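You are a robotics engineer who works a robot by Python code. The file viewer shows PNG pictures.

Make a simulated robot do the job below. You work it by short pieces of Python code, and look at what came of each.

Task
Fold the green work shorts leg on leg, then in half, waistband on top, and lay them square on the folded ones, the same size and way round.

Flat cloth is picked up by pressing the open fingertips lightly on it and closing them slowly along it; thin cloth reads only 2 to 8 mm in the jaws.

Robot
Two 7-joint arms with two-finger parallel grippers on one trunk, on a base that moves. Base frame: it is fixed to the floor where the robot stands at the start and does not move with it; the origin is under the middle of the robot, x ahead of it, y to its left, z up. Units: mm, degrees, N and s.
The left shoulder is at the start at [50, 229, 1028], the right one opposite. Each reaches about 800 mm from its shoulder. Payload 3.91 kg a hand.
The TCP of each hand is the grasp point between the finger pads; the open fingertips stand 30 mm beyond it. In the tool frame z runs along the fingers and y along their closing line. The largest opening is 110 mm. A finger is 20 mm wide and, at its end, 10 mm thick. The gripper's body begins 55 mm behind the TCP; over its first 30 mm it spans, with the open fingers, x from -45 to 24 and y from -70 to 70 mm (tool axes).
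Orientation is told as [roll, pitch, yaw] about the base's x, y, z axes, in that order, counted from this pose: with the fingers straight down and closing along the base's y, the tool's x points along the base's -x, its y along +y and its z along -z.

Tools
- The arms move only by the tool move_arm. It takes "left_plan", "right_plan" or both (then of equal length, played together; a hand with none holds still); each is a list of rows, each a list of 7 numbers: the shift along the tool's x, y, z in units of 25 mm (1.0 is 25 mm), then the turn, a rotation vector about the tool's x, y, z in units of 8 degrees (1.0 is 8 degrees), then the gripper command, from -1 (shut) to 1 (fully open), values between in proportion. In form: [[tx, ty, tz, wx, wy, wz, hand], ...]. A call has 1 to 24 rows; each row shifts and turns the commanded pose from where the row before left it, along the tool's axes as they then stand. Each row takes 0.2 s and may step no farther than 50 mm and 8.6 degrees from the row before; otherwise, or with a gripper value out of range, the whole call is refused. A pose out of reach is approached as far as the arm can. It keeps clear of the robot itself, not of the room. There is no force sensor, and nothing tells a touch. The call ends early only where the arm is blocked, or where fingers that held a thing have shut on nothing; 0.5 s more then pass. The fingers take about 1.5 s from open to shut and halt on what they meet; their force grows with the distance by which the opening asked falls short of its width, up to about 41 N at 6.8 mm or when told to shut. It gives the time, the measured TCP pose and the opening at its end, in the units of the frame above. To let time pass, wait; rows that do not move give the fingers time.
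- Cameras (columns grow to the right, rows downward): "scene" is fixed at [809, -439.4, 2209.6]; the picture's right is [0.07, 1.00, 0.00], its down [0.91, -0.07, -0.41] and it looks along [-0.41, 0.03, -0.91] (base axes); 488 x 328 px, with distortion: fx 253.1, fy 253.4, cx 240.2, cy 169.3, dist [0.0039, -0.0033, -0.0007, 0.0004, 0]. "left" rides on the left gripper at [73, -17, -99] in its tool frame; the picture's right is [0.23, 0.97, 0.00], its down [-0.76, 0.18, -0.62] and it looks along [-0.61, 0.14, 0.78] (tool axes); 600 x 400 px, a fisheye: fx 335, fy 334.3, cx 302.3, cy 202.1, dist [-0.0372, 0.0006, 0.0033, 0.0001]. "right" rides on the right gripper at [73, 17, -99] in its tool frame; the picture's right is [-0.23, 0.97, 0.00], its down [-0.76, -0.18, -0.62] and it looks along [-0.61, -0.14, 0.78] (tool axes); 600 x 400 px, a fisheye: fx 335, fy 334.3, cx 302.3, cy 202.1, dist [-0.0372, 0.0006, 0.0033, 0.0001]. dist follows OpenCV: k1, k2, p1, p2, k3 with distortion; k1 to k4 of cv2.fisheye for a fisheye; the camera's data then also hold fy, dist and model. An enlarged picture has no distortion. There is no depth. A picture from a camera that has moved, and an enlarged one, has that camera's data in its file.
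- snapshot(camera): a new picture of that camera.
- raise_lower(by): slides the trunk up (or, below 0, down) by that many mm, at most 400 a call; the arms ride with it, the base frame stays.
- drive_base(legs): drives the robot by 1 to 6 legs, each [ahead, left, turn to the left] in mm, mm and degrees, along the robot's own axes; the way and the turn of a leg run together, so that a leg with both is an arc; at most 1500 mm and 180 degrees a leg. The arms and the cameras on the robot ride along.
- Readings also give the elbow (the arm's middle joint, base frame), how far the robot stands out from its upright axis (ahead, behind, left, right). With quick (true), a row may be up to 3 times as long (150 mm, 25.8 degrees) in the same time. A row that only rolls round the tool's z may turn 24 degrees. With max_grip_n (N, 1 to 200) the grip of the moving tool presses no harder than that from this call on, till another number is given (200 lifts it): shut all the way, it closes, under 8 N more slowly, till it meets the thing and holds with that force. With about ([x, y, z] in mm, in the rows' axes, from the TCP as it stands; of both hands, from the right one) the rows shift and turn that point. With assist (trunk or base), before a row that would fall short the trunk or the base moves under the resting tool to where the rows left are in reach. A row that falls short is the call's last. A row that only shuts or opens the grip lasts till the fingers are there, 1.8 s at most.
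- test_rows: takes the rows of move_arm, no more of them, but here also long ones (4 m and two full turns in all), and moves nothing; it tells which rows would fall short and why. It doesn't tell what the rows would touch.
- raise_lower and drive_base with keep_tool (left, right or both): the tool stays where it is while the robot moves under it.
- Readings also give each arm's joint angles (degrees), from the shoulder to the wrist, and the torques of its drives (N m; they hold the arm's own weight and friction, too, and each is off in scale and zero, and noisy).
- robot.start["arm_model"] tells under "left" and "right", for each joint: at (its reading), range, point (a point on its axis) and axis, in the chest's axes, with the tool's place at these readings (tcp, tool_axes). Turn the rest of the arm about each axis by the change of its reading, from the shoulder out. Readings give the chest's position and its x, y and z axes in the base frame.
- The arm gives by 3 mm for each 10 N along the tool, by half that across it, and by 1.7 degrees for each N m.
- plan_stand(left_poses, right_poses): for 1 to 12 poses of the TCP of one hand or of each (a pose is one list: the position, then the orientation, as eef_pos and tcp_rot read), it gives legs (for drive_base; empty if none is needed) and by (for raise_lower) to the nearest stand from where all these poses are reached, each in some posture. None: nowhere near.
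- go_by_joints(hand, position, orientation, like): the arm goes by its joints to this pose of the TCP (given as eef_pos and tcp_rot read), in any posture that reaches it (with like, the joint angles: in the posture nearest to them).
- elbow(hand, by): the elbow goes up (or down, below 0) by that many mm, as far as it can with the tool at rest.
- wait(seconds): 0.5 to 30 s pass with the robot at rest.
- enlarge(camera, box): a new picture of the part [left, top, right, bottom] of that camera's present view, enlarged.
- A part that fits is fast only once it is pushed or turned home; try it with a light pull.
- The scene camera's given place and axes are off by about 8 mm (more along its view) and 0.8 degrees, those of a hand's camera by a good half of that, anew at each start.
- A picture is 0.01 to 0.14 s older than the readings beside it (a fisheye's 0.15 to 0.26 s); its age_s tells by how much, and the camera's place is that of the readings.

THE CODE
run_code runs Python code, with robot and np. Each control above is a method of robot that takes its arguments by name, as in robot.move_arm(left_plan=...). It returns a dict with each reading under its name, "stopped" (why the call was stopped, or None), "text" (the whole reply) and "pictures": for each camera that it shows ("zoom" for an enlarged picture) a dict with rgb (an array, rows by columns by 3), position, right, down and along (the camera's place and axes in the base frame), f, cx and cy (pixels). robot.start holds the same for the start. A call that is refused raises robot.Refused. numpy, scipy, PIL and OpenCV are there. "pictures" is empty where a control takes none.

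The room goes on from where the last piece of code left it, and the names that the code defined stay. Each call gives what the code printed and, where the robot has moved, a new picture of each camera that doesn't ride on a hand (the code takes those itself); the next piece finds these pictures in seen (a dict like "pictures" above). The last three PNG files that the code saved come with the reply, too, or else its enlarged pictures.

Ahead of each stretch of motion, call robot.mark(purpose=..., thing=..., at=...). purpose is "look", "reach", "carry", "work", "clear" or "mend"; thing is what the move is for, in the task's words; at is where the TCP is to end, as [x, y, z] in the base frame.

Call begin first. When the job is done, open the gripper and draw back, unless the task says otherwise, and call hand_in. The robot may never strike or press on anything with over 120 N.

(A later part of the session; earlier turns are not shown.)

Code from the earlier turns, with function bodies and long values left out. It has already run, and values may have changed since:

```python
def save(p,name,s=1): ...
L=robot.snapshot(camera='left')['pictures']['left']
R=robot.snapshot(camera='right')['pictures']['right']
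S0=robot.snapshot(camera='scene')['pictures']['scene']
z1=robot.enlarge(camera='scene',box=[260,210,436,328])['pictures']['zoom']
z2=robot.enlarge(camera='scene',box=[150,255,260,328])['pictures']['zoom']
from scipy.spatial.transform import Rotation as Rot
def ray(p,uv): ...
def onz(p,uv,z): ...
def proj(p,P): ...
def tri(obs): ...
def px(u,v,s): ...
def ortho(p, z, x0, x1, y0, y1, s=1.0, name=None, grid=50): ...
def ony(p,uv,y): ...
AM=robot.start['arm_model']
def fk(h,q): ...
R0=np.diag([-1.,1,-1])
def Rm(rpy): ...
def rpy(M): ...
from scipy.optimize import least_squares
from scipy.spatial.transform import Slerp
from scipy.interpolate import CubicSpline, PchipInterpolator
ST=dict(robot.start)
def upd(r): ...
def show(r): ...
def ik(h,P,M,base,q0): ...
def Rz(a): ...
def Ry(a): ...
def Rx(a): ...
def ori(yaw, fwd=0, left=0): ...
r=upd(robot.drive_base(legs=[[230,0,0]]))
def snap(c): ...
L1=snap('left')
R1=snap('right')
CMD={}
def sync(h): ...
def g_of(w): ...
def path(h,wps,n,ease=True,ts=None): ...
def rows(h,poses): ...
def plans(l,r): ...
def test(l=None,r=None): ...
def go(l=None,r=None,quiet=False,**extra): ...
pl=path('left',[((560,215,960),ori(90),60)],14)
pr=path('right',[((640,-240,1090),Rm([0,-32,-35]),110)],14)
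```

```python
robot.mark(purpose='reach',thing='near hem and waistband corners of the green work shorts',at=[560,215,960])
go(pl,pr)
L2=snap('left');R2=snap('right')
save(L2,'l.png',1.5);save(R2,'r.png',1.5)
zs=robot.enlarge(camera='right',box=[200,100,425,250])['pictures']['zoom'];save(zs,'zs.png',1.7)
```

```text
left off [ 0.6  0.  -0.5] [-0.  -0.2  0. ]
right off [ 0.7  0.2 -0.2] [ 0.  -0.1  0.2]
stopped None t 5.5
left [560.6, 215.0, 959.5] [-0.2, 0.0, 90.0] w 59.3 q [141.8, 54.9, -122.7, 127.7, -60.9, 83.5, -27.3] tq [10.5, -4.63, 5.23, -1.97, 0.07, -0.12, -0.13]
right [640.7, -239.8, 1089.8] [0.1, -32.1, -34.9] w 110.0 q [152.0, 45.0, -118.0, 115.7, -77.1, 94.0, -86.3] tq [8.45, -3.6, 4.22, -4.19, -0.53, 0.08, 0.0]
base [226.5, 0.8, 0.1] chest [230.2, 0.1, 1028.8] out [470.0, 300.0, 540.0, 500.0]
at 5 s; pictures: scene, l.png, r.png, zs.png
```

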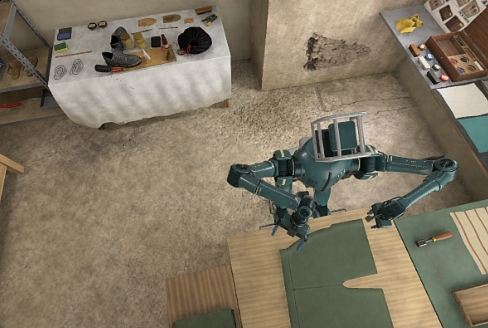

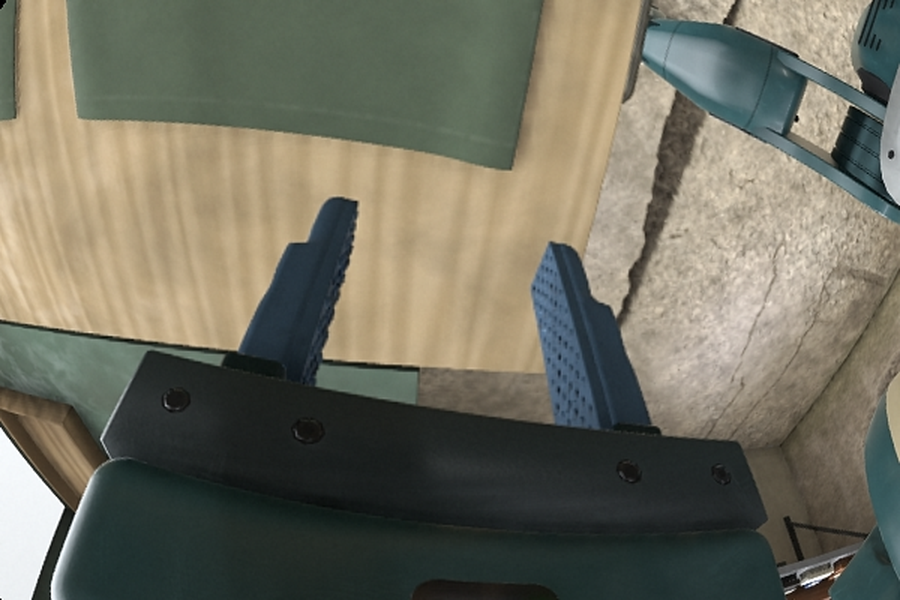

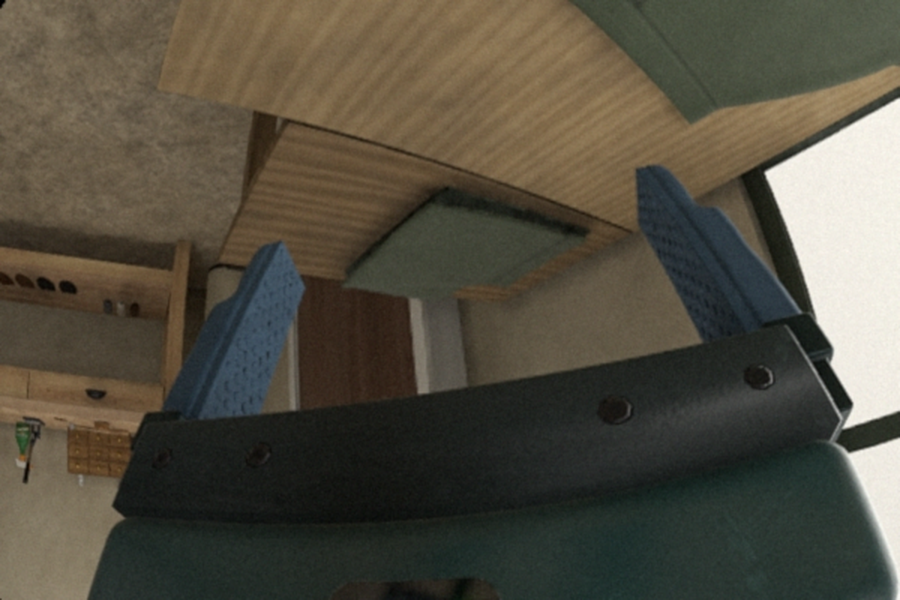

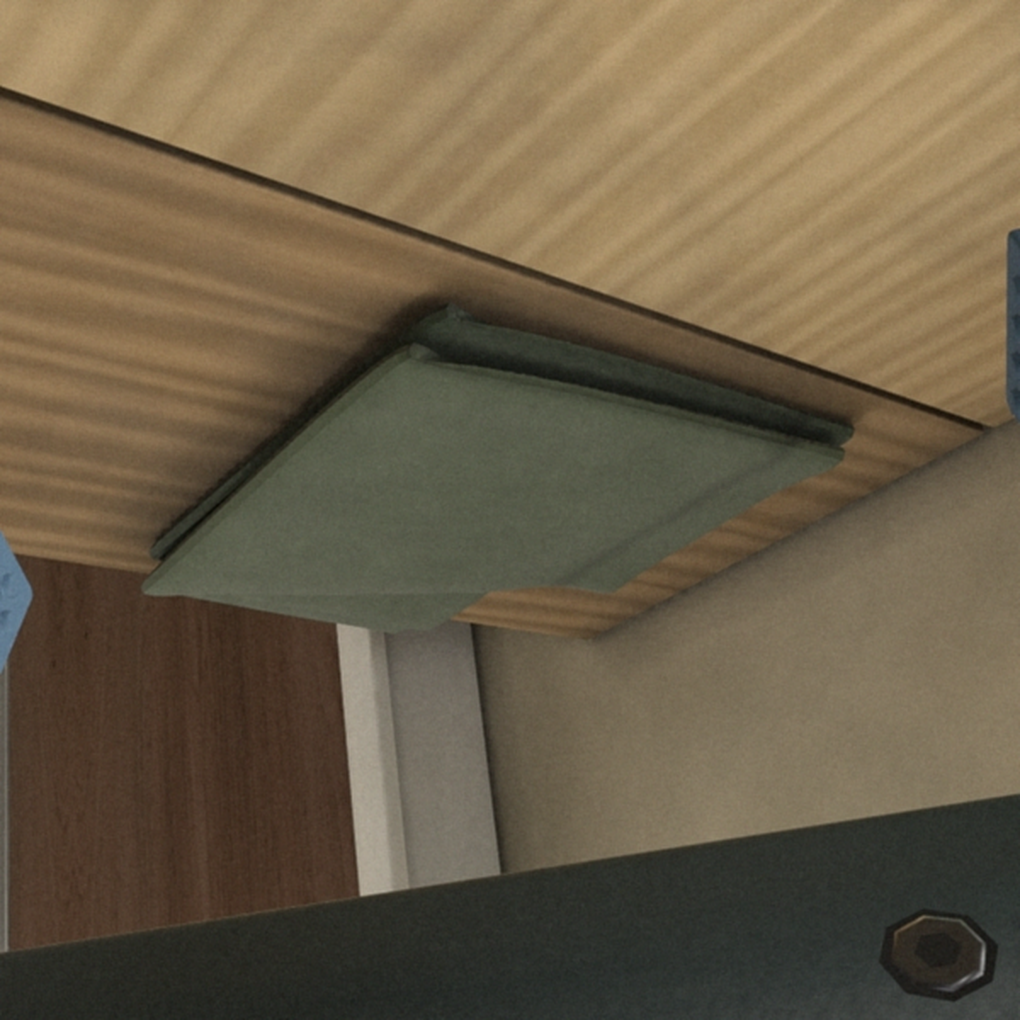

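```python
print(tri([(zs,px(412,347,1.7)),(z2,px(712,470,2))]),tri([(zs,px(143,590,1.7)),(z2,px(213,595,2))]))
print('stand',tri([(R2,px(287,121,1.5)),(R1,px(203,292,1.5)),(z2,px(710,89,2))]),tri([(R2,px(218,263,1.5)),(R1,px(74,353,1.5)),(z2,px(135,214,2))]))
print('table corner',tri([(R2,px(160,90,1.5)),(R1,px(141,197,1.5))]))
print('hem',tri([(L2,px(511,169,1.5)),(L,px(397,99,1.5))]),tri([(L2,px(78,118,1.5)),(L,px(360,358,1.5)),(L1,px(397,161,1.5))]))
print('waist',tri([(R1,px(402,203,1.5)),(R,px(459,374,1.5))]))
print('hem R',tri([(R1,px(849,15,1.5)),(R,px(833,211,1.5))]))
a=ortho(zs,845,800,1300,-900,-350,1.7,'o1.png',50)
a=ortho(R1,812,450,950,-350,300,1.5,'o2.png',50)
a=ortho(L2,812,430,900,50,400,2,'o3.png',50)
```

```text
(array([ 908. , -496.4,  834.2]), [2.4, 2.4]) (array([ 948.4, -762.2,  831.6]), [0.9, 0.9])
stand (array([ 710.3, -489.6,  805.9]), [3.4, 5.9, 6.0]) (array([ 758.6, -820.5,  797.3]), [8.5, 9.0, 0.9])
table corner (array([ 581.1, -524.6,  784.7]), [4.8, 4.8])
hem (array([527.6, 233. , 820.5]), [0.4, 0.4]) (array([807.2, 242.7, 804.5]), [7.2, 3.4, 5.1])
waist (array([ 659. , -236.1,  809.8]), [0.0, 0.0])
hem R (array([525. , 237.4, 810.8]), [0.9, 0.9])
at 5 s; pictures: o1.png, o2.png, o3.png
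```

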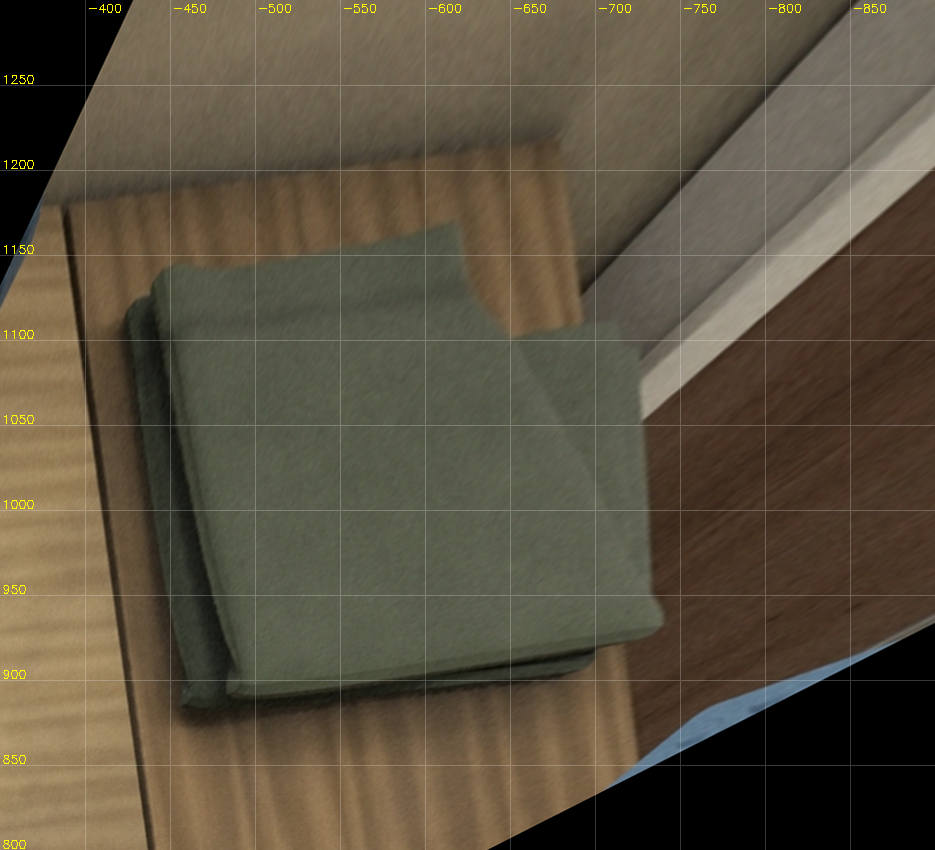

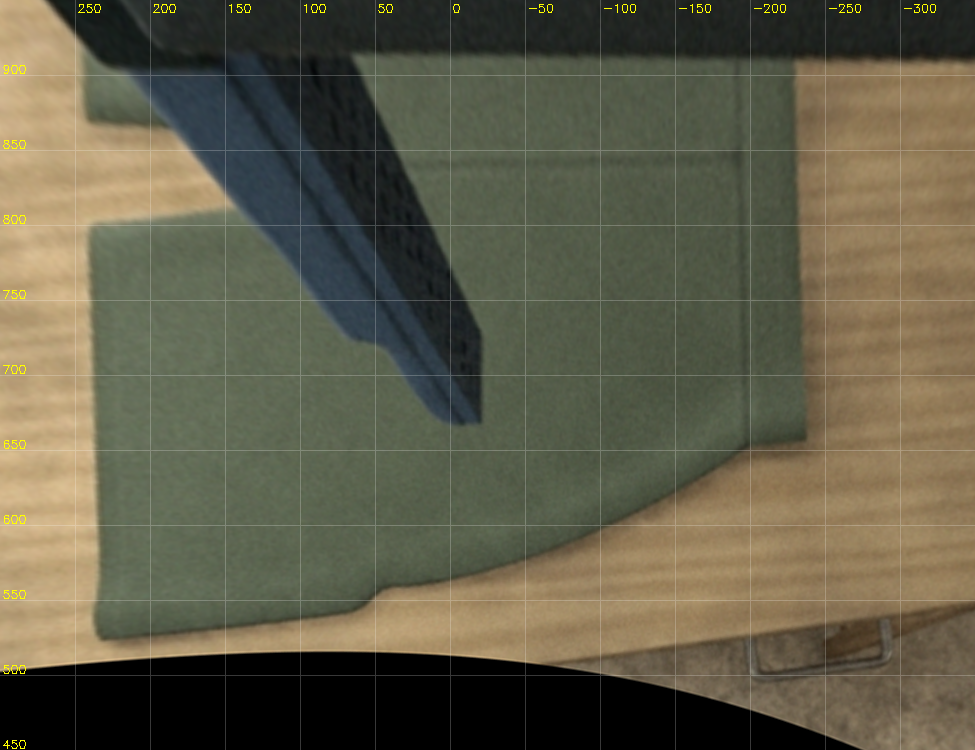

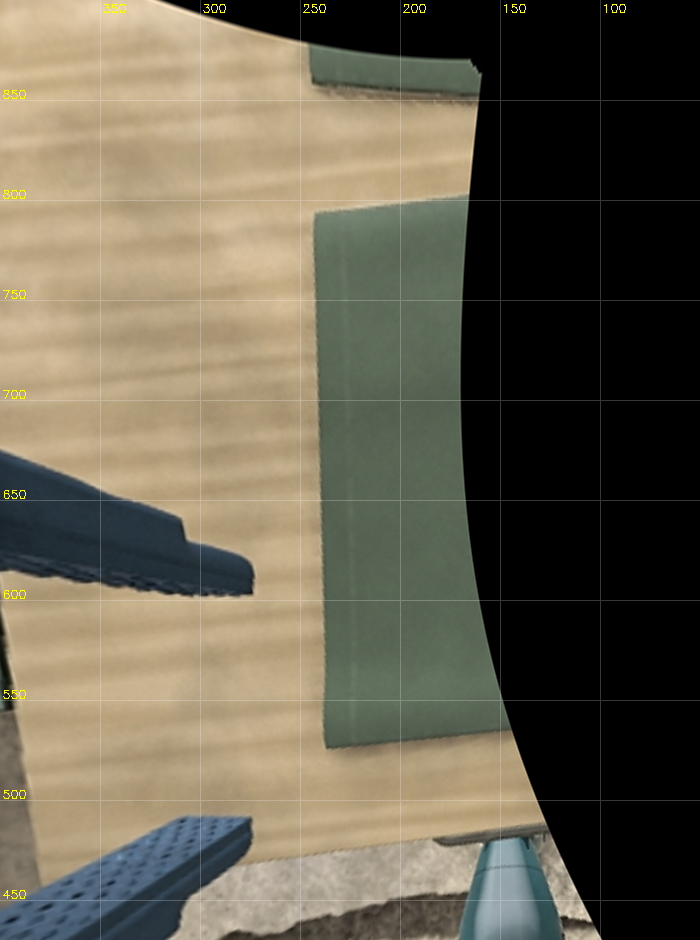

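```python
a=ortho(zs,833,850,1250,-850,-400,2,'o1.png',50)
ze=robot.enlarge(camera='left',box=[280,50,420,190])['pictures']['zoom'];save(ze,'ze.png',1.4)
zw=robot.enlarge(camera='right',box=[380,0,560,120])['pictures']['zoom'];save(zw,'zw.png',1.4)
```

```text
at 5 s; pictures: o1.png, ze.png, zw.png
```

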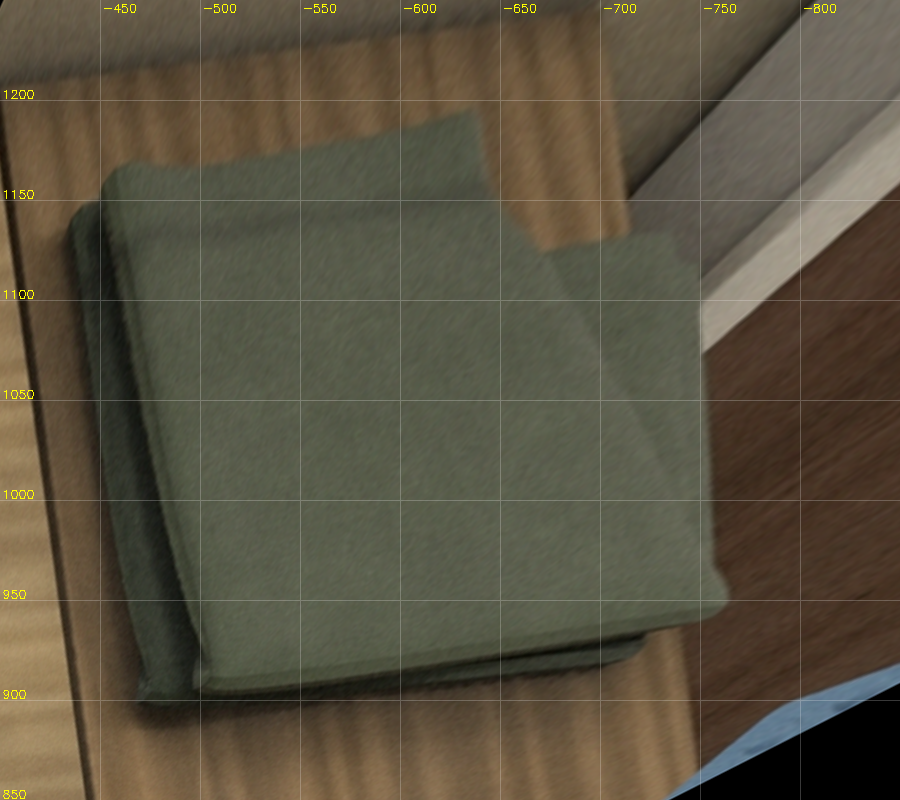

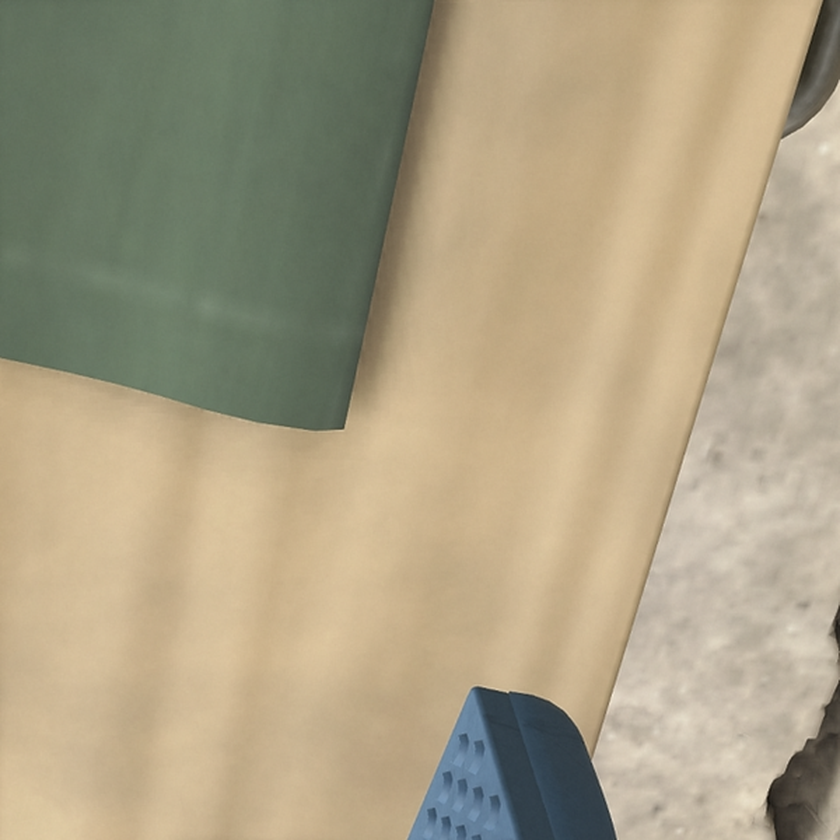

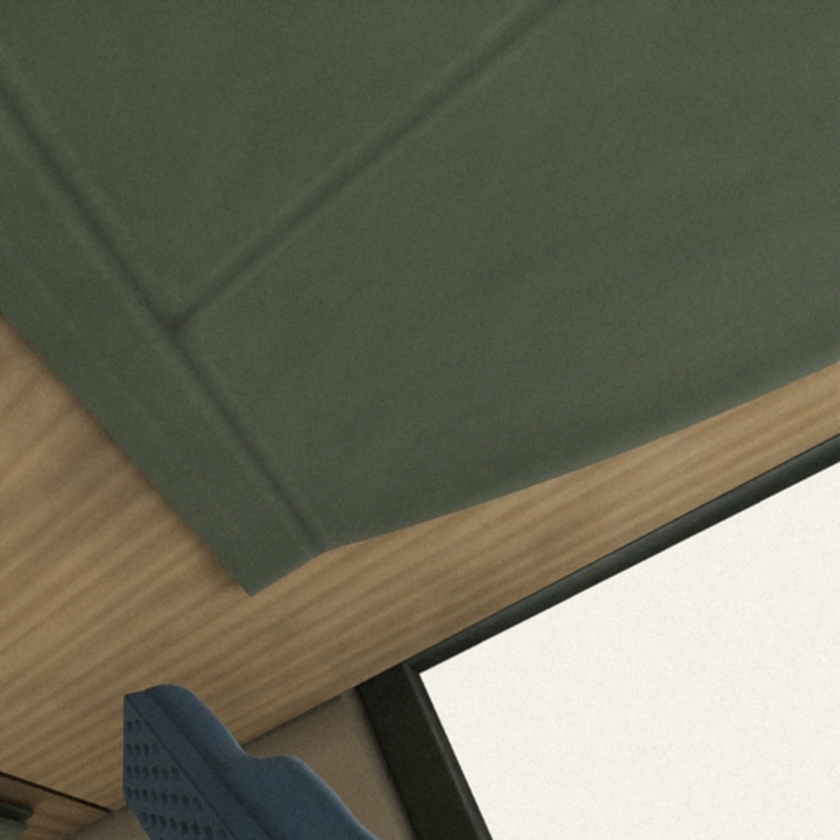

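```python
def fix(p,c):
    q=dict(p);A=np.array([p['right'],p['down'],p['along']]).T
    U,_,Vt=np.linalg.svd(A);A=U@Vt
    q['position']=np.array(p['position'])+A@c[:3];B=A@Rot.from_rotvec(np.radians(c[3:6])).as_matrix()
    q['right'],q['down'],q['along']=B.T;return q
def toolcam(h):
    s=1 if h=='left' else -1
    p=L if h=='left' else R
    P0=np.array(robot.start[h+'_eef_pos']);M0=Rm(robot.start[h+'_tcp_rot'])
    q=dict(p);q['position']=M0.T@(p['position']-P0)
    for k in('right','down','along'): q[k]=M0.T@p[k]
    return q
TC={h:toolcam(h) for h in('left','right')}
for h in TC: print(h,TC[h]['position'].round(1),(proj(TC[h],[[10,-55,30],[-10,-55,30],[10,55,30],[-10,55,30],[10,-29.6,30],[10,29.6,30]])*1.5).round(0).tolist())
OBS=[ # name, cam, pic, u,v,scale
('tFL','left',L,619,55,1.5),('tFL','scene',S0,965,512,2.5),
('tFR','right',R1,141,197,1.5),('tFR','right',R2,160,90,1.5),('tFR','scene',S0,568,593,2.5),
('sFL','right',R2,287,121,1.5),('sFL','right',R1,203,292,1.5),('sFL','scene',z2,710,89,2),
('sFR','right',R1,74,353,1.5),('sFR','scene',z2,135,214,2),
('crotch','left',L1,187,171,1.5),('crotch','scene',z1,458,413,2),
('T','left',L,48,317,1.5),('T','left',L1,10,158,1.5),('T','right',R1,489,345,1.5),('T','right',zw,175,325,1.4),('T','scene',z1,187,441,2),
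('wF','left',L1,22,292,1.5),('wF','right',zw,253,596,1.4),
('wN','right',R1,402,203,1.5),('wN','right',R,459,374,1.5),('wN','scene',z1,108,220,2),
('wN2','right',R1,441,190,1.5),('wN2','right',R,491,364,1.5),('wN2','scene',z1,150,213,2),('wN2','left',L,8,185,1.5),
('hN','left',ze,345,429,1.4),('hN','left',L,397,99,1.5),('hN','right',R,833,211,1.5),('hN','right',R1,849,15,1.5),('hN','scene',z1,566,48,2),
('iN','left',L2,78,118,1.5),('iN','left',L,360,358,1.5),('iN','left',L1,397,161,1.5),('iN','right',R1,831,245,1.5),('iN','scene',z1,651,351,2),
('iF','left',L2,15,118,1.5),('iF','left',L1,384,233,1.5),('iF','right',R1,820,290,1.5),('iF','scene',z1,677,434,2),
('pNL','right',zs,412,347,1.7),('pNL','scene',z2,712,470,2),('pNR','right',zs,143,590,1.7),('pNR','scene',z2,213,595,2),
('gb','left',L,601,165,1.5),('gb','left',L2,417,368,1.5),('gb','scene',z1,740,57,2),
]
def ba(OBS,extra=None):
    names=sorted({o[0] for o in OBS});cams=['left','right','scene']
    X0=np.array([tri([(o[2],px(*o[3:6])) for o in OBS if o[0]==n])[0] for n in names])
    sig={'left':[4]*3+[.45]*3,'right':[4]*3+[.45]*3,'scene':[8,8,14,.8,.8,.8]}
    def f(x):
        C={c:x[6*i:6*i+6] for i,c in enumerate(cams)};X=x[18:].reshape(-1,3);r=[]
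        for n,c,p,u,v,s in OBS:
            q=fix(p,C[c]);Xi=X[names.index(n)];d=ray(q,px(u,v,s))[0];e=Xi-q['position'];e=e-d*(e@d)
            r+=list(e/2.5)
        for c in cams: r+=list(C[c]/sig[c])
        if extra: r+=extra(C,dict(zip(names,X)))
        return np.array(r)
    s=least_squares(f,np.r_[np.zeros(18),X0.ravel()],loss='soft_l1')
    C={c:s.x[6*i:6*i+6] for i,c in enumerate(cams)};X=dict(zip(names,s.x[18:].reshape(-1,3)))
    return C,X,s
def ex(C,X):
    r=[(X['tFL'][2]-X['tFR'][2])/1.]
    for h,pts in(('left',[((10,-55,30),(279,187)),((10,55,30),(617,260)),((10,-29.6,30),(357,201)),((10,29.6,30),(550,242))]),('right',[((10,-55,30),(283,241)),((10,55,30),(637,169))])):
        q=fix(TC[h],C[h])
        for P,uv in pts:
            d=ray(q,px(*uv,1.5))[0];e=np.array(P)-q['position'];r+=list((e-d*(e@d))/1.5)
    return r
CAL,X,s=ba(OBS,ex)
for c in CAL: print(c,CAL[c].round(2))
for n in X: print(n,X[n].round(1))
print(np.abs(s.fun[:3*len(OBS)]).reshape(-1,3).max(1).round(1)*2.5)
```

```text
left [ 71.9 -17.4 -98.6] [[276.0, 164.0], [273.0, 223.0], [634.0, 239.0], [610.0, 289.0], [361.0, 178.0], [561.0, 220.0]]
right [ 73.5  16.9 -99.5] [[277.0, 241.0], [300.0, 290.0], [631.0, 168.0], [634.0, 226.0], [350.0, 223.0], [547.0, 182.0]]
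left [ 2.63 -4.85 -7.94  0.03 -0.05 -0.16]
right [-0.31  0.   -0.78  0.03 -0.61 -0.36]
scene [-0.63 -0.7  -0.83 -0.15 -1.11 -0.21]
T [ 854.1 -197.2  803.4]
crotch [846.5  52.4 799.6]
gb [541.8 408.  792.8]
hN [523.3 231.5 806.7]
iF [874.9 241.9 802.2]
iN [804.8 240.2 802.5]
pNL [ 913.9 -516.7  821.2]
pNR [ 955.1 -788.2  821.1]
sFL [ 714.2 -512.5  789.5]
sFR [ 764.5 -852.7  778.9]
tFL [447.5 389.5 794.5]
tFR [ 574.7 -521.8  794.5]
wF [1045.1 -231.9  810.6]
wN [ 659.5 -243.3  806.5]
wN2 [ 655.4 -203.9  805.3]
[2.5  2.5  1.   2.5  1.   1.25 1.   2.25 0.5  0.5  0.75 0.75 1.25 2.25
 2.25 1.   0.5  1.25 1.25 0.75 0.75 1.75 0.75 1.   0.25 1.   0.5  0.25
 0.75 1.   0.25 0.5  0.75 1.   1.25 1.   0.5  0.25 0.5  0.75 0.5  0.5
 1.25 1.25 0.75 1.75 0.75]
at 5 s; pictures: none, as the robot has not moved
```

```python
robot.mark(purpose='reach',thing='near hem and waistband corners of the green work shorts',at=[547,211,865])
pl=path('left',[((547,211,865),ori(90),50)],12)
pr=path('right',[((672,-226,950),Rm([0,-8,-76]),65),((678,-223,865),ori(-90),50)],12)
t=test(pl,pr)
if 'every row' in t['text']:
    go(pl,pr)
    L3=snap('left');R3=snap('right')
    save(L3,'l.png',1.5);save(R3,'r.png',1.5)
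```

```text
left_plan max step 9.6 0.0
right_plan max step 26.6 6.3
every row is in reach
left off [-0.1 -0.2 -0.7] [-0.  -0.1  0. ]
right off [ 0.1  0.5 -0.4] [-0.1  0.1 -0.2]
stopped None t 8.2
left [546.9, 210.8, 864.3] [-0.1, 0.0, 90.0] w 50.3 q [127.0, 56.8, -124.8, 135.5, -78.1, 74.6, -18.9] tq [12.19, -4.05, 5.29, -0.55, 0.12, -0.06, -0.11]
right [678.1, -222.5, 864.6] [-0.1, -0.1, -90.2] w 50.0 q [120.3, 45.3, -124.7, 106.0, -72.6, 73.5, -38.1] tq [12.48, -1.47, 5.95, -2.01, 0.08, -0.01, -0.02]
base [226.5, 0.8, 0.1] chest [230.1, 0.1, 1028.4] out [500.0, 300.0, 550.0, 510.0]
at 8 s; pictures: scene, l.png, r.png
```

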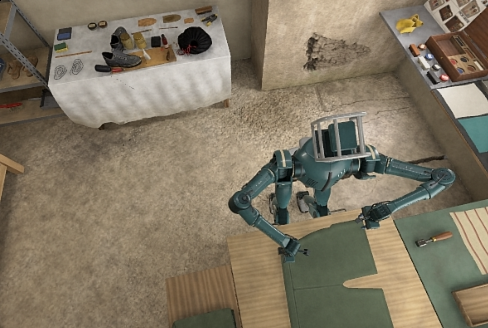

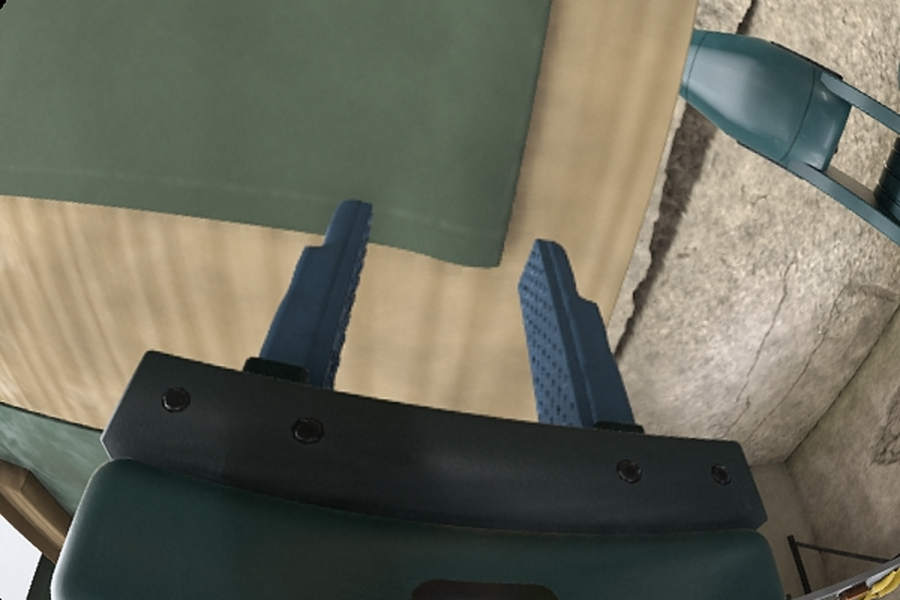

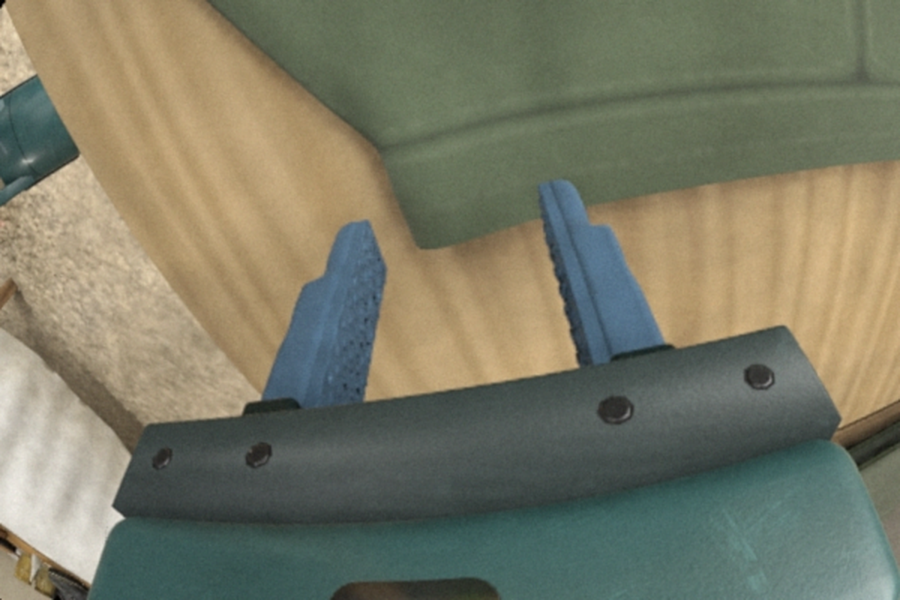

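```python
OBS+=[('hN','left',L3,499,266,1.5),('wN','right',R3,418,247,1.5),('wN2','right',R3,380,152,1.5),('T','right',R3,863,80,1.5)]
CAL,X,s=ba(OBS,ex)
for c in CAL: print(c,CAL[c].round(2))
for n in X: print(n,X[n].round(1))
print(np.abs(s.fun[:3*len(OBS)]).reshape(-1,3).max(1).round(1)*2.5)
def F(p,c): return fix(p,CAL[c])
# table height from wood texture / edge: front edge seen by several views
for z in (790,795,800,805,810):
    out=[]
    for p,c,uv in((L3,'left',(672,100)),(L2,'left',(603,180)),(L,'left',(480,30)),(R3,'right',(150,260)),(R1,'right',(440,37)),(R,'right',(450,272))):
        P=onz(F(p,c),px(*uv,1.5),z);out.append(round(P[0]+0.1396*P[1],1))
    print(z,out)
a=ortho(F(L3,'left'),806,450,650,130,330,4,'o1.png',20)
a=ortho(F(R3,'right'),806,580,780,-330,-130,4,'o2.png',20)
```

```text
left [ 2.58 -4.69 -7.71  0.09 -0.04 -0.1 ]
right [ 0.12  0.19 -0.96  0.12 -0.66 -0.4 ]
scene [-0.47 -0.65 -0.01 -0.14 -1.1  -0.18]
T [ 853.5 -197.5  802.5]
crotch [846.1  52.4 799.2]
gb [541.7 408.2 792.3]
hN [523.  231.6 805.9]
iF [874.6 241.8 801.8]
iN [804.5 240.1 802.1]
pNL [ 913.3 -516.5  820.7]
pNR [ 954.4 -788.   820.4]
sFL [ 713.6 -512.3  789.5]
sFR [ 763.6 -852.1  779.5]
tFL [447.4 389.5 794.6]
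tFR [ 574.1 -521.6  794.7]
wF [1044.2 -231.5  810.3]
wN [ 658.4 -242.9  806.6]
wN2 [ 654.8 -203.6  804.8]
[2.5  2.5  1.   2.5  1.   1.   1.   2.25 0.5  0.5  0.75 1.   1.25 2.
 2.   1.75 0.5  1.25 1.25 0.5  0.75 2.   1.   0.75 0.25 1.   0.5  0.25
 0.75 1.5  0.25 0.5  0.75 1.25 1.25 1.   0.5  0.5  0.75 0.75 0.75 0.75
 1.25 1.25 0.75 1.75 0.75 0.75 1.   0.75 1.25]
790 [np.float64(496.6), np.float64(496.2), np.float64(497.5), np.float64(492.0), np.float64(495.7), np.float64(494.7)]
795 [np.float64(499.1), np.float64(498.1), np.float64(496.9), np.float64(497.3), np.float64(495.1), np.float64(491.5)]
800 [np.float64(501.5), np.float64(499.9), np.float64(496.3), np.float64(502.5), np.float64(494.5), np.float64(488.2)]
805 [np.float64(503.9), np.float64(501.8), np.float64(495.7), np.float64(507.7), np.float64(494.0), np.float64(485.0)]
810 [np.float64(506.4), np.float64(503.6), np.float64(495.1), np.float64(512.9), np.float64(493.4), np.float64(481.8)]
at 8 s; pictures: o1.png, o2.png
```

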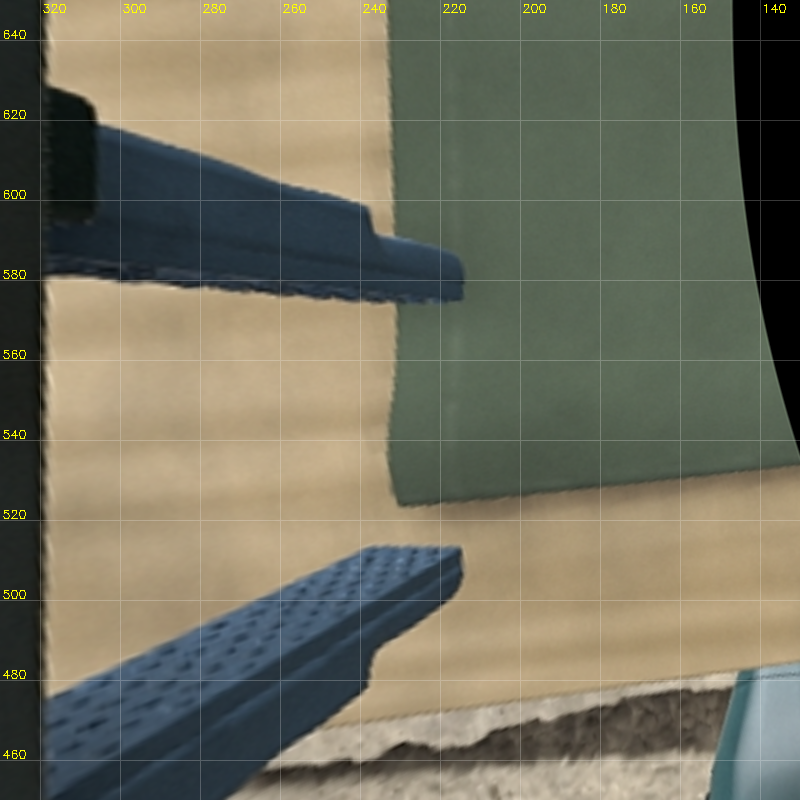

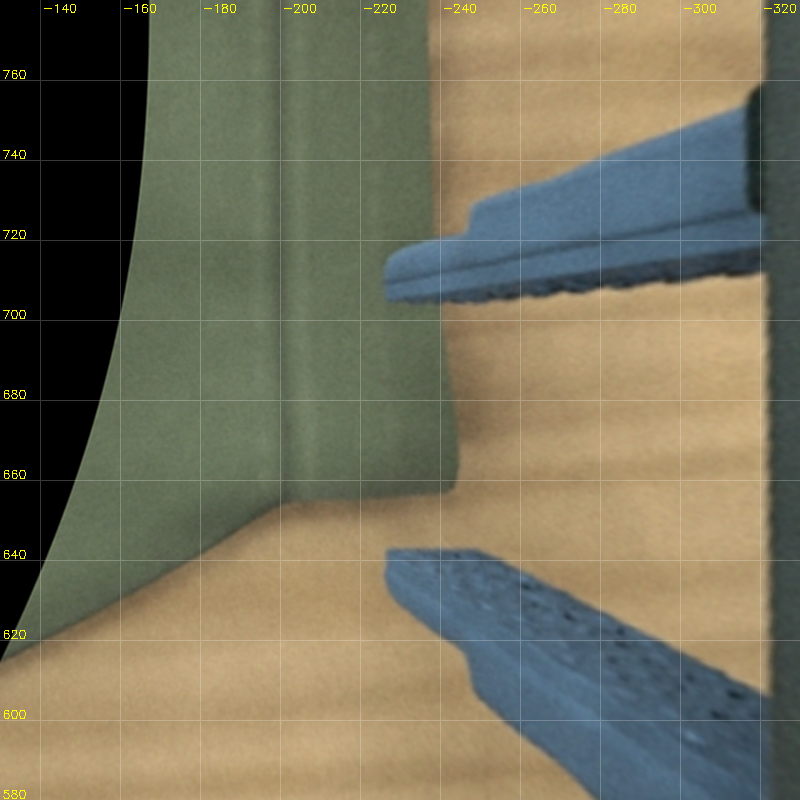

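```python
robot.mark(purpose='reach',thing='near hem and waistband corners of the green work shorts',at=[546,210,824])
pl=path('left',[((546,210,824),ori(90),50)],6)
pr=path('right',[((677,-220,824),ori(-90),50)],6)
go(pl,pr)
L4=snap('left');R4=snap('right')
save(L4,'l.png',1.5);save(R4,'r.png',1.5)
```

```text
left off [-0.2 -0.4  9. ] [ 0.1 -1.6  0.1]
right off [0.  0.3 9.7] [-0.  -1.4 -0.2]
stopped None t 9.8
left [545.8, 209.6, 833.0] [-1.6, -0.1, 90.1] w 50.2 q [119.1, 57.1, -123.8, 136.4, -86.9, 72.7, -15.5] tq [3.74, -3.44, -1.17, 0.06, 0.29, -0.84, -0.1]
right [677.0, -219.7, 833.7] [1.4, 0.0, -90.2] w 50.0 q [115.8, 45.3, -124.7, 107.0, -77.7, 69.7, -35.5] tq [4.19, -2.64, 0.84, 1.31, 0.67, -0.34, -0.09]
base [226.4, 0.8, 0.1] chest [227.5, -0.3, 1029.1] out [500.0, 300.0, 550.0, 510.0]
at 10 s; pictures: scene, l.png, r.png
```

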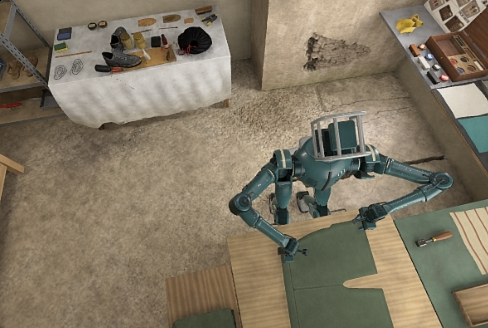

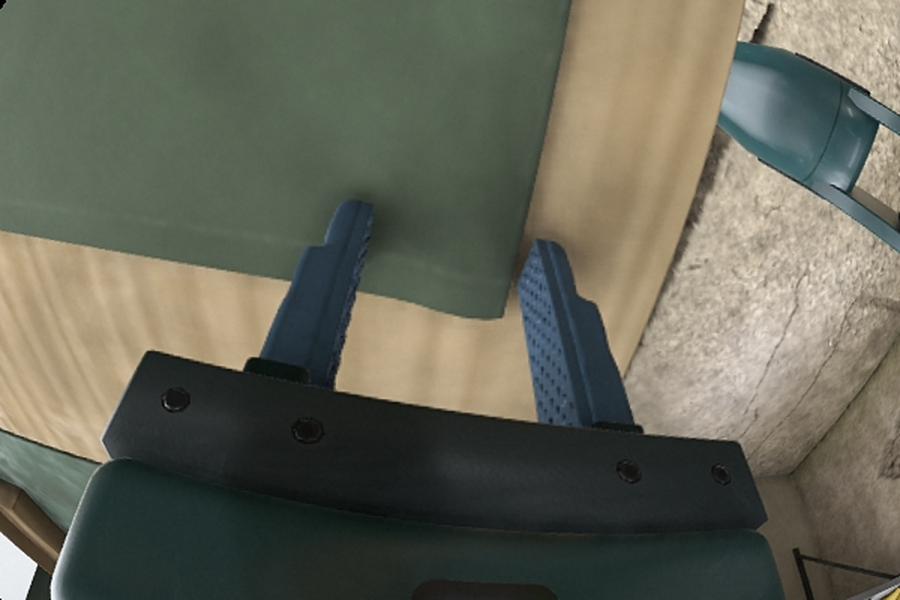

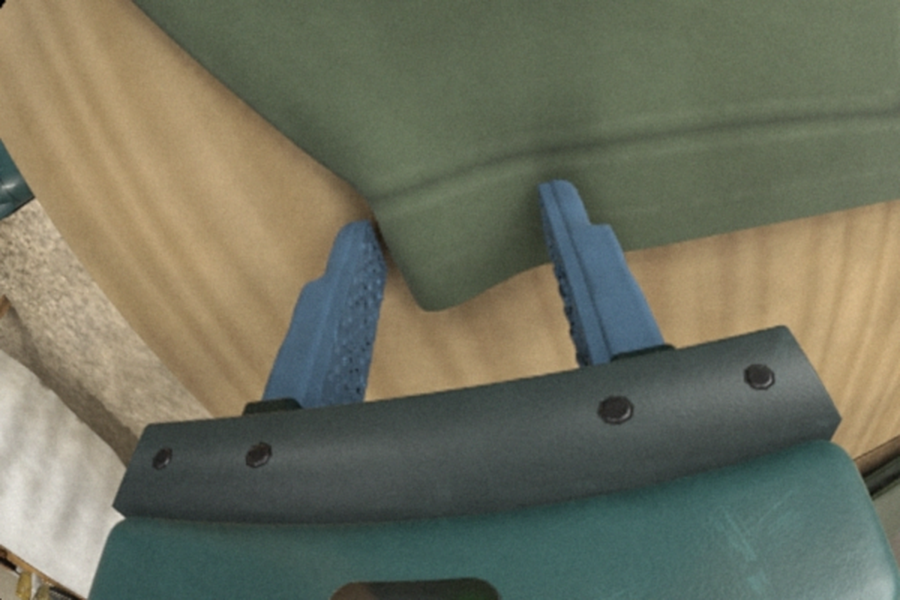

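```python
pl=path('left',[((546,210,831.3),ori(90),50)],2)
pr=path('right',[((677,-220,832),ori(-90),50)],2)
go(pl,pr)
```

```text
left off [ 0.1 -0.2  2.3] [-0.  -0.8  0. ]
right off [0.4 0.1 2.6] [-0.1 -0.5 -0.1]
stopped None t 10.6
left [546.1, 209.8, 833.6] [-0.8, 0.0, 90.0] w 50.3 q [119.3, 57.2, -123.4, 136.2, -85.7, 73.2, -16.1] tq [8.33, -3.39, 3.23, -0.44, 0.17, -0.35, -0.17]
right [677.4, -219.9, 834.6] [0.5, -0.1, -90.1] w 50.0 q [115.9, 45.3, -124.2, 106.7, -76.8, 70.7, -36.1] tq [10.42, -2.4, 4.3, -0.66, 0.21, -0.04, -0.05]
base [226.6, 0.8, 0.1] chest [229.4, -0.1, 1027.7] out [500.0, 300.0, 550.0, 510.0]
at 11 s; pictures: scene
```

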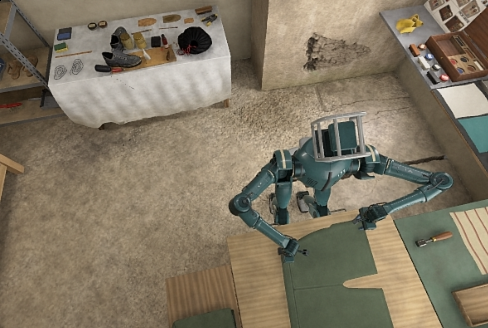

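```python
def grip(h,ws,dz=None):
    P,M,_=CMD[h];dz=dz or [0]*len(ws)
    return [(P+np.array([0,0,d]),M,w) for w,d in zip(ws,dz)]
robot.mark(purpose='reach',thing='pinch the near corners of the green work shorts',at=[546,210,833])
ws=[44,38,32,26,20,14,0,0]
go(grip('left',ws),grip('right',ws))
L5=snap('left');R5=snap('right')
save(L5,'l.png',1.5);save(R5,'r.png',1.5)
```

```text
left off [ 1.4 -1.   2.7] [-0.2 -0.7 -0.2]
right off [-0.2  1.4  2.7] [ 0.2 -0.5  0.3]
stopped None t 23.0
left [547.4, 209.0, 834.0] [-0.7, 0.2, 89.8] w 6.8 q [119.1, 57.1, -123.1, 135.9, -85.5, 73.2, -16.4] tq [8.72, -3.09, 2.4, 0.59, 0.64, 0.02, -0.09]
right [676.8, -218.6, 834.7] [0.5, 0.2, -89.7] w 8.0 q [115.7, 45.4, -124.0, 106.8, -76.8, 70.6, -36.4] tq [10.41, -1.0, 3.56, -1.15, -0.14, 0.22, 0.02]
base [226.5, 0.8, 0.1] chest [229.6, -0.0, 1028.0] out [500.0, 300.0, 550.0, 510.0]
at 23 s; pictures: scene, l.png, r.png
```

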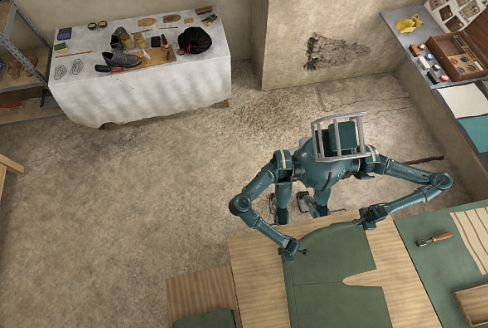

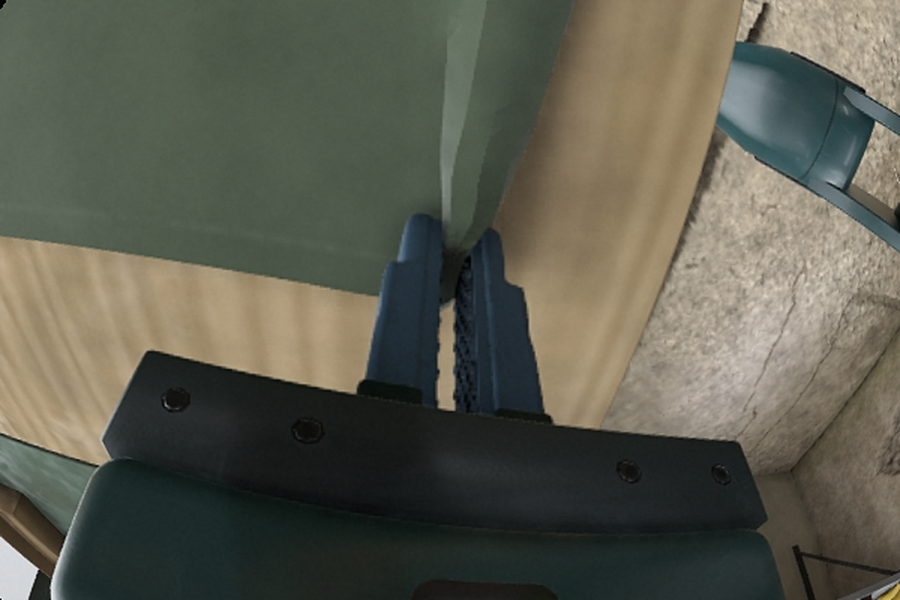

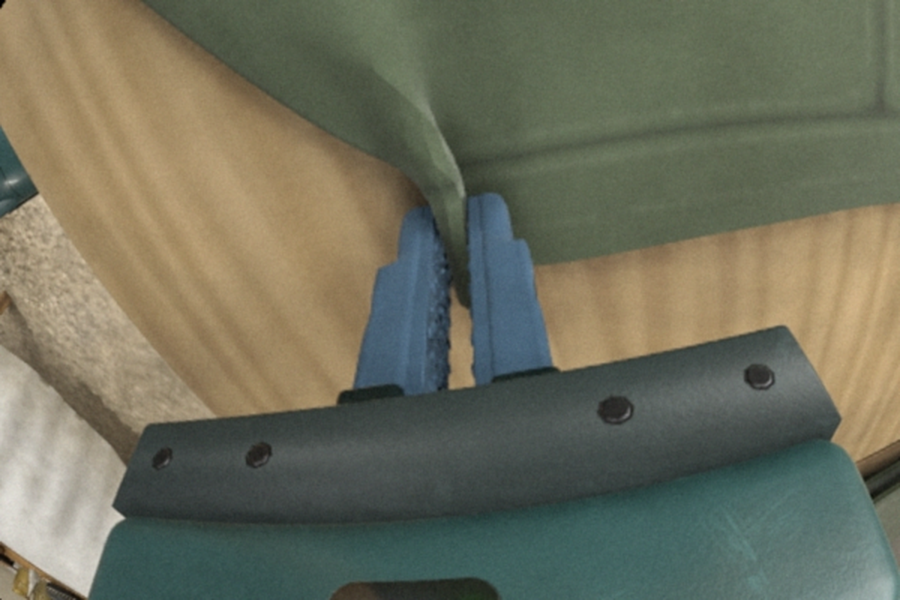

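```python
pl=path('left',[((520,210,880),ori(90,0),0),((440,210,945),ori(90,-8),0),((400,210,1005),ori(90,-12),0)],16,ts=[1,2.6,3.8])
pr=path('right',[((650,-220,860),ori(-90,0),0),((545,-220,890),ori(-90,-8),0),((478,-220,915),ori(-90,-12),0)],16,ts=[1,2.6,3.8])
test(pl,pr)
for h,ps in(('left',pl),('right',pr)):
    q=np.array(ST[h+'_joint angles'])
    for P,M,w in ps[1::2]:
        q,e=ik(h,P,M,(230,0,0,1028),q);print(h,P.round(0),q.round(0),round(e,1))
```

```text
left_plan max step 19.4 1.4
right_plan max step 21.9 1.4
left hand would fall short: row 9, 10, 12 (row 9: joint 4 at its end (1 is at the shoulder); short by 21.0 mm and 1.0 degrees; the last pose is in reach with the trunk moved by -50.0 mm; with assist the robot looks for a place from which the rows are in reach)
left [539. 210. 849.] [ 121.   58. -122.  137.  -82.   75.  -16.] 0.0
left [526. 210. 871.] [ 125.   60. -120.  139.  -78.   78.  -16.] 0.0
left [506. 210. 894.] [ 132.   60. -121.  141.  -70.   80.  -17.] 2.1
left [476. 210. 916.] [ 158.   49. -144.  141.  -53.   69.  -27.] 14.3
left [446. 210. 939.] [ 166.   48. -144.  141.  -43.   73.  -30.] 23.3
left [425. 210. 963.] [ 167.   53. -137.  141.  -38.   82.  -28.] 23.8
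left [410. 210. 986.] [ 167.   56. -130.  141.  -33.   88.  -24.] 19.1
left [ 400.  210. 1005.] [ 167.   59. -125.  141.  -29.   92.  -21.] 12.1
right [ 671. -220.  843.] [ 117.   46. -124.  108.  -76.   72.  -36.] 0.0
right [ 657. -220.  855.] [ 119.   48. -123.  111.  -75.   73.  -34.] 0.0
right [ 634. -220.  867.] [ 122.   50. -123.  115.  -73.   76.  -33.] 0.0
right [ 595. -220.  877.] [ 125.   53. -123.  122.  -71.   79.  -30.] 0.0
right [ 554. -220.  887.] [ 128.   56. -123.  128.  -67.   81.  -27.] 0.0
right [ 522. -220.  898.] [ 130.   59. -122.  133.  -64.   83.  -24.] 0.0
right [ 497. -220.  907.] [ 133.   61. -121.  137.  -61.   85.  -22.] 0.0
right [ 478. -220.  915.] [ 135.   62. -120.  140.  -58.   87.  -20.] 0.0
at 23 s; pictures: scene
```

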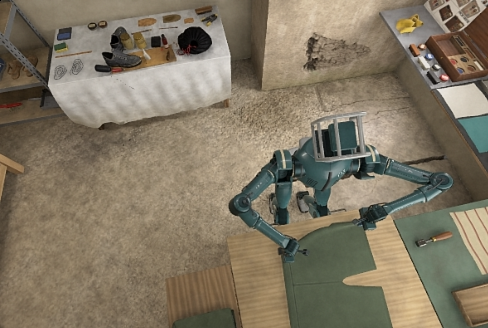

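```python
pl=path('left',[((520,210,882),ori(90,-7),0),((450,210,955),ori(90,-20),0),((418,210,1015),ori(90,-20),0)],18,ts=[1,2.6,3.8])
pr=path('right',[((650,-220,860),ori(-90,-2),0),((548,-220,890),ori(-90,-10),0),((485,-220,915),ori(-90,-15),0)],18,ts=[1,2.6,3.8])
t=test(pl,pr)
if 'every row' in t['text']:
    robot.mark(purpose='work',thing='fold the green work shorts leg on leg: lift the near leg and draw them within reach',at=[418,210,1015])
    go(pl,pr)
    L6=snap('left');R6=snap('right')
    save(L6,'l.png',1.5);save(R6,'r.png',1.5)
    z=robot.enlarge(camera='scene',box=[250,190,430,311])['pictures']['zoom'];save(z,'z.png',2)
```

```text
left_plan max step 16.8 2.1
right_plan max step 18.9 1.3
every row is in reach
left off [-0.3 -0.6 -0.3] [ 0.2 -0.4  0.2]
right off [-0.2  0.7  0.6] [-0.1 -0.1  0.2]
stopped None t 27.2
left [417.7, 209.4, 1014.7] [19.6, -0.2, 90.2] w 4.9 q [143.0, 61.2, -104.9, 136.9, -30.6, 99.5, -13.5] tq [7.81, -5.14, 3.61, -2.03, 0.67, 0.17, -0.07]
right [484.8, -219.3, 915.6] [-14.9, -0.1, -89.8] w 5.4 q [133.1, 60.5, -120.2, 136.5, -56.2, 87.4, -22.4] tq [8.39, -2.68, 4.07, -1.8, 0.28, 0.41, -0.02]
base [226.5, 0.8, 0.1] chest [230.3, -0.1, 1028.4] out [350.0, 300.0, 550.0, 560.0]
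at 27 s; pictures: scene, l.png, r.png, z.png
```

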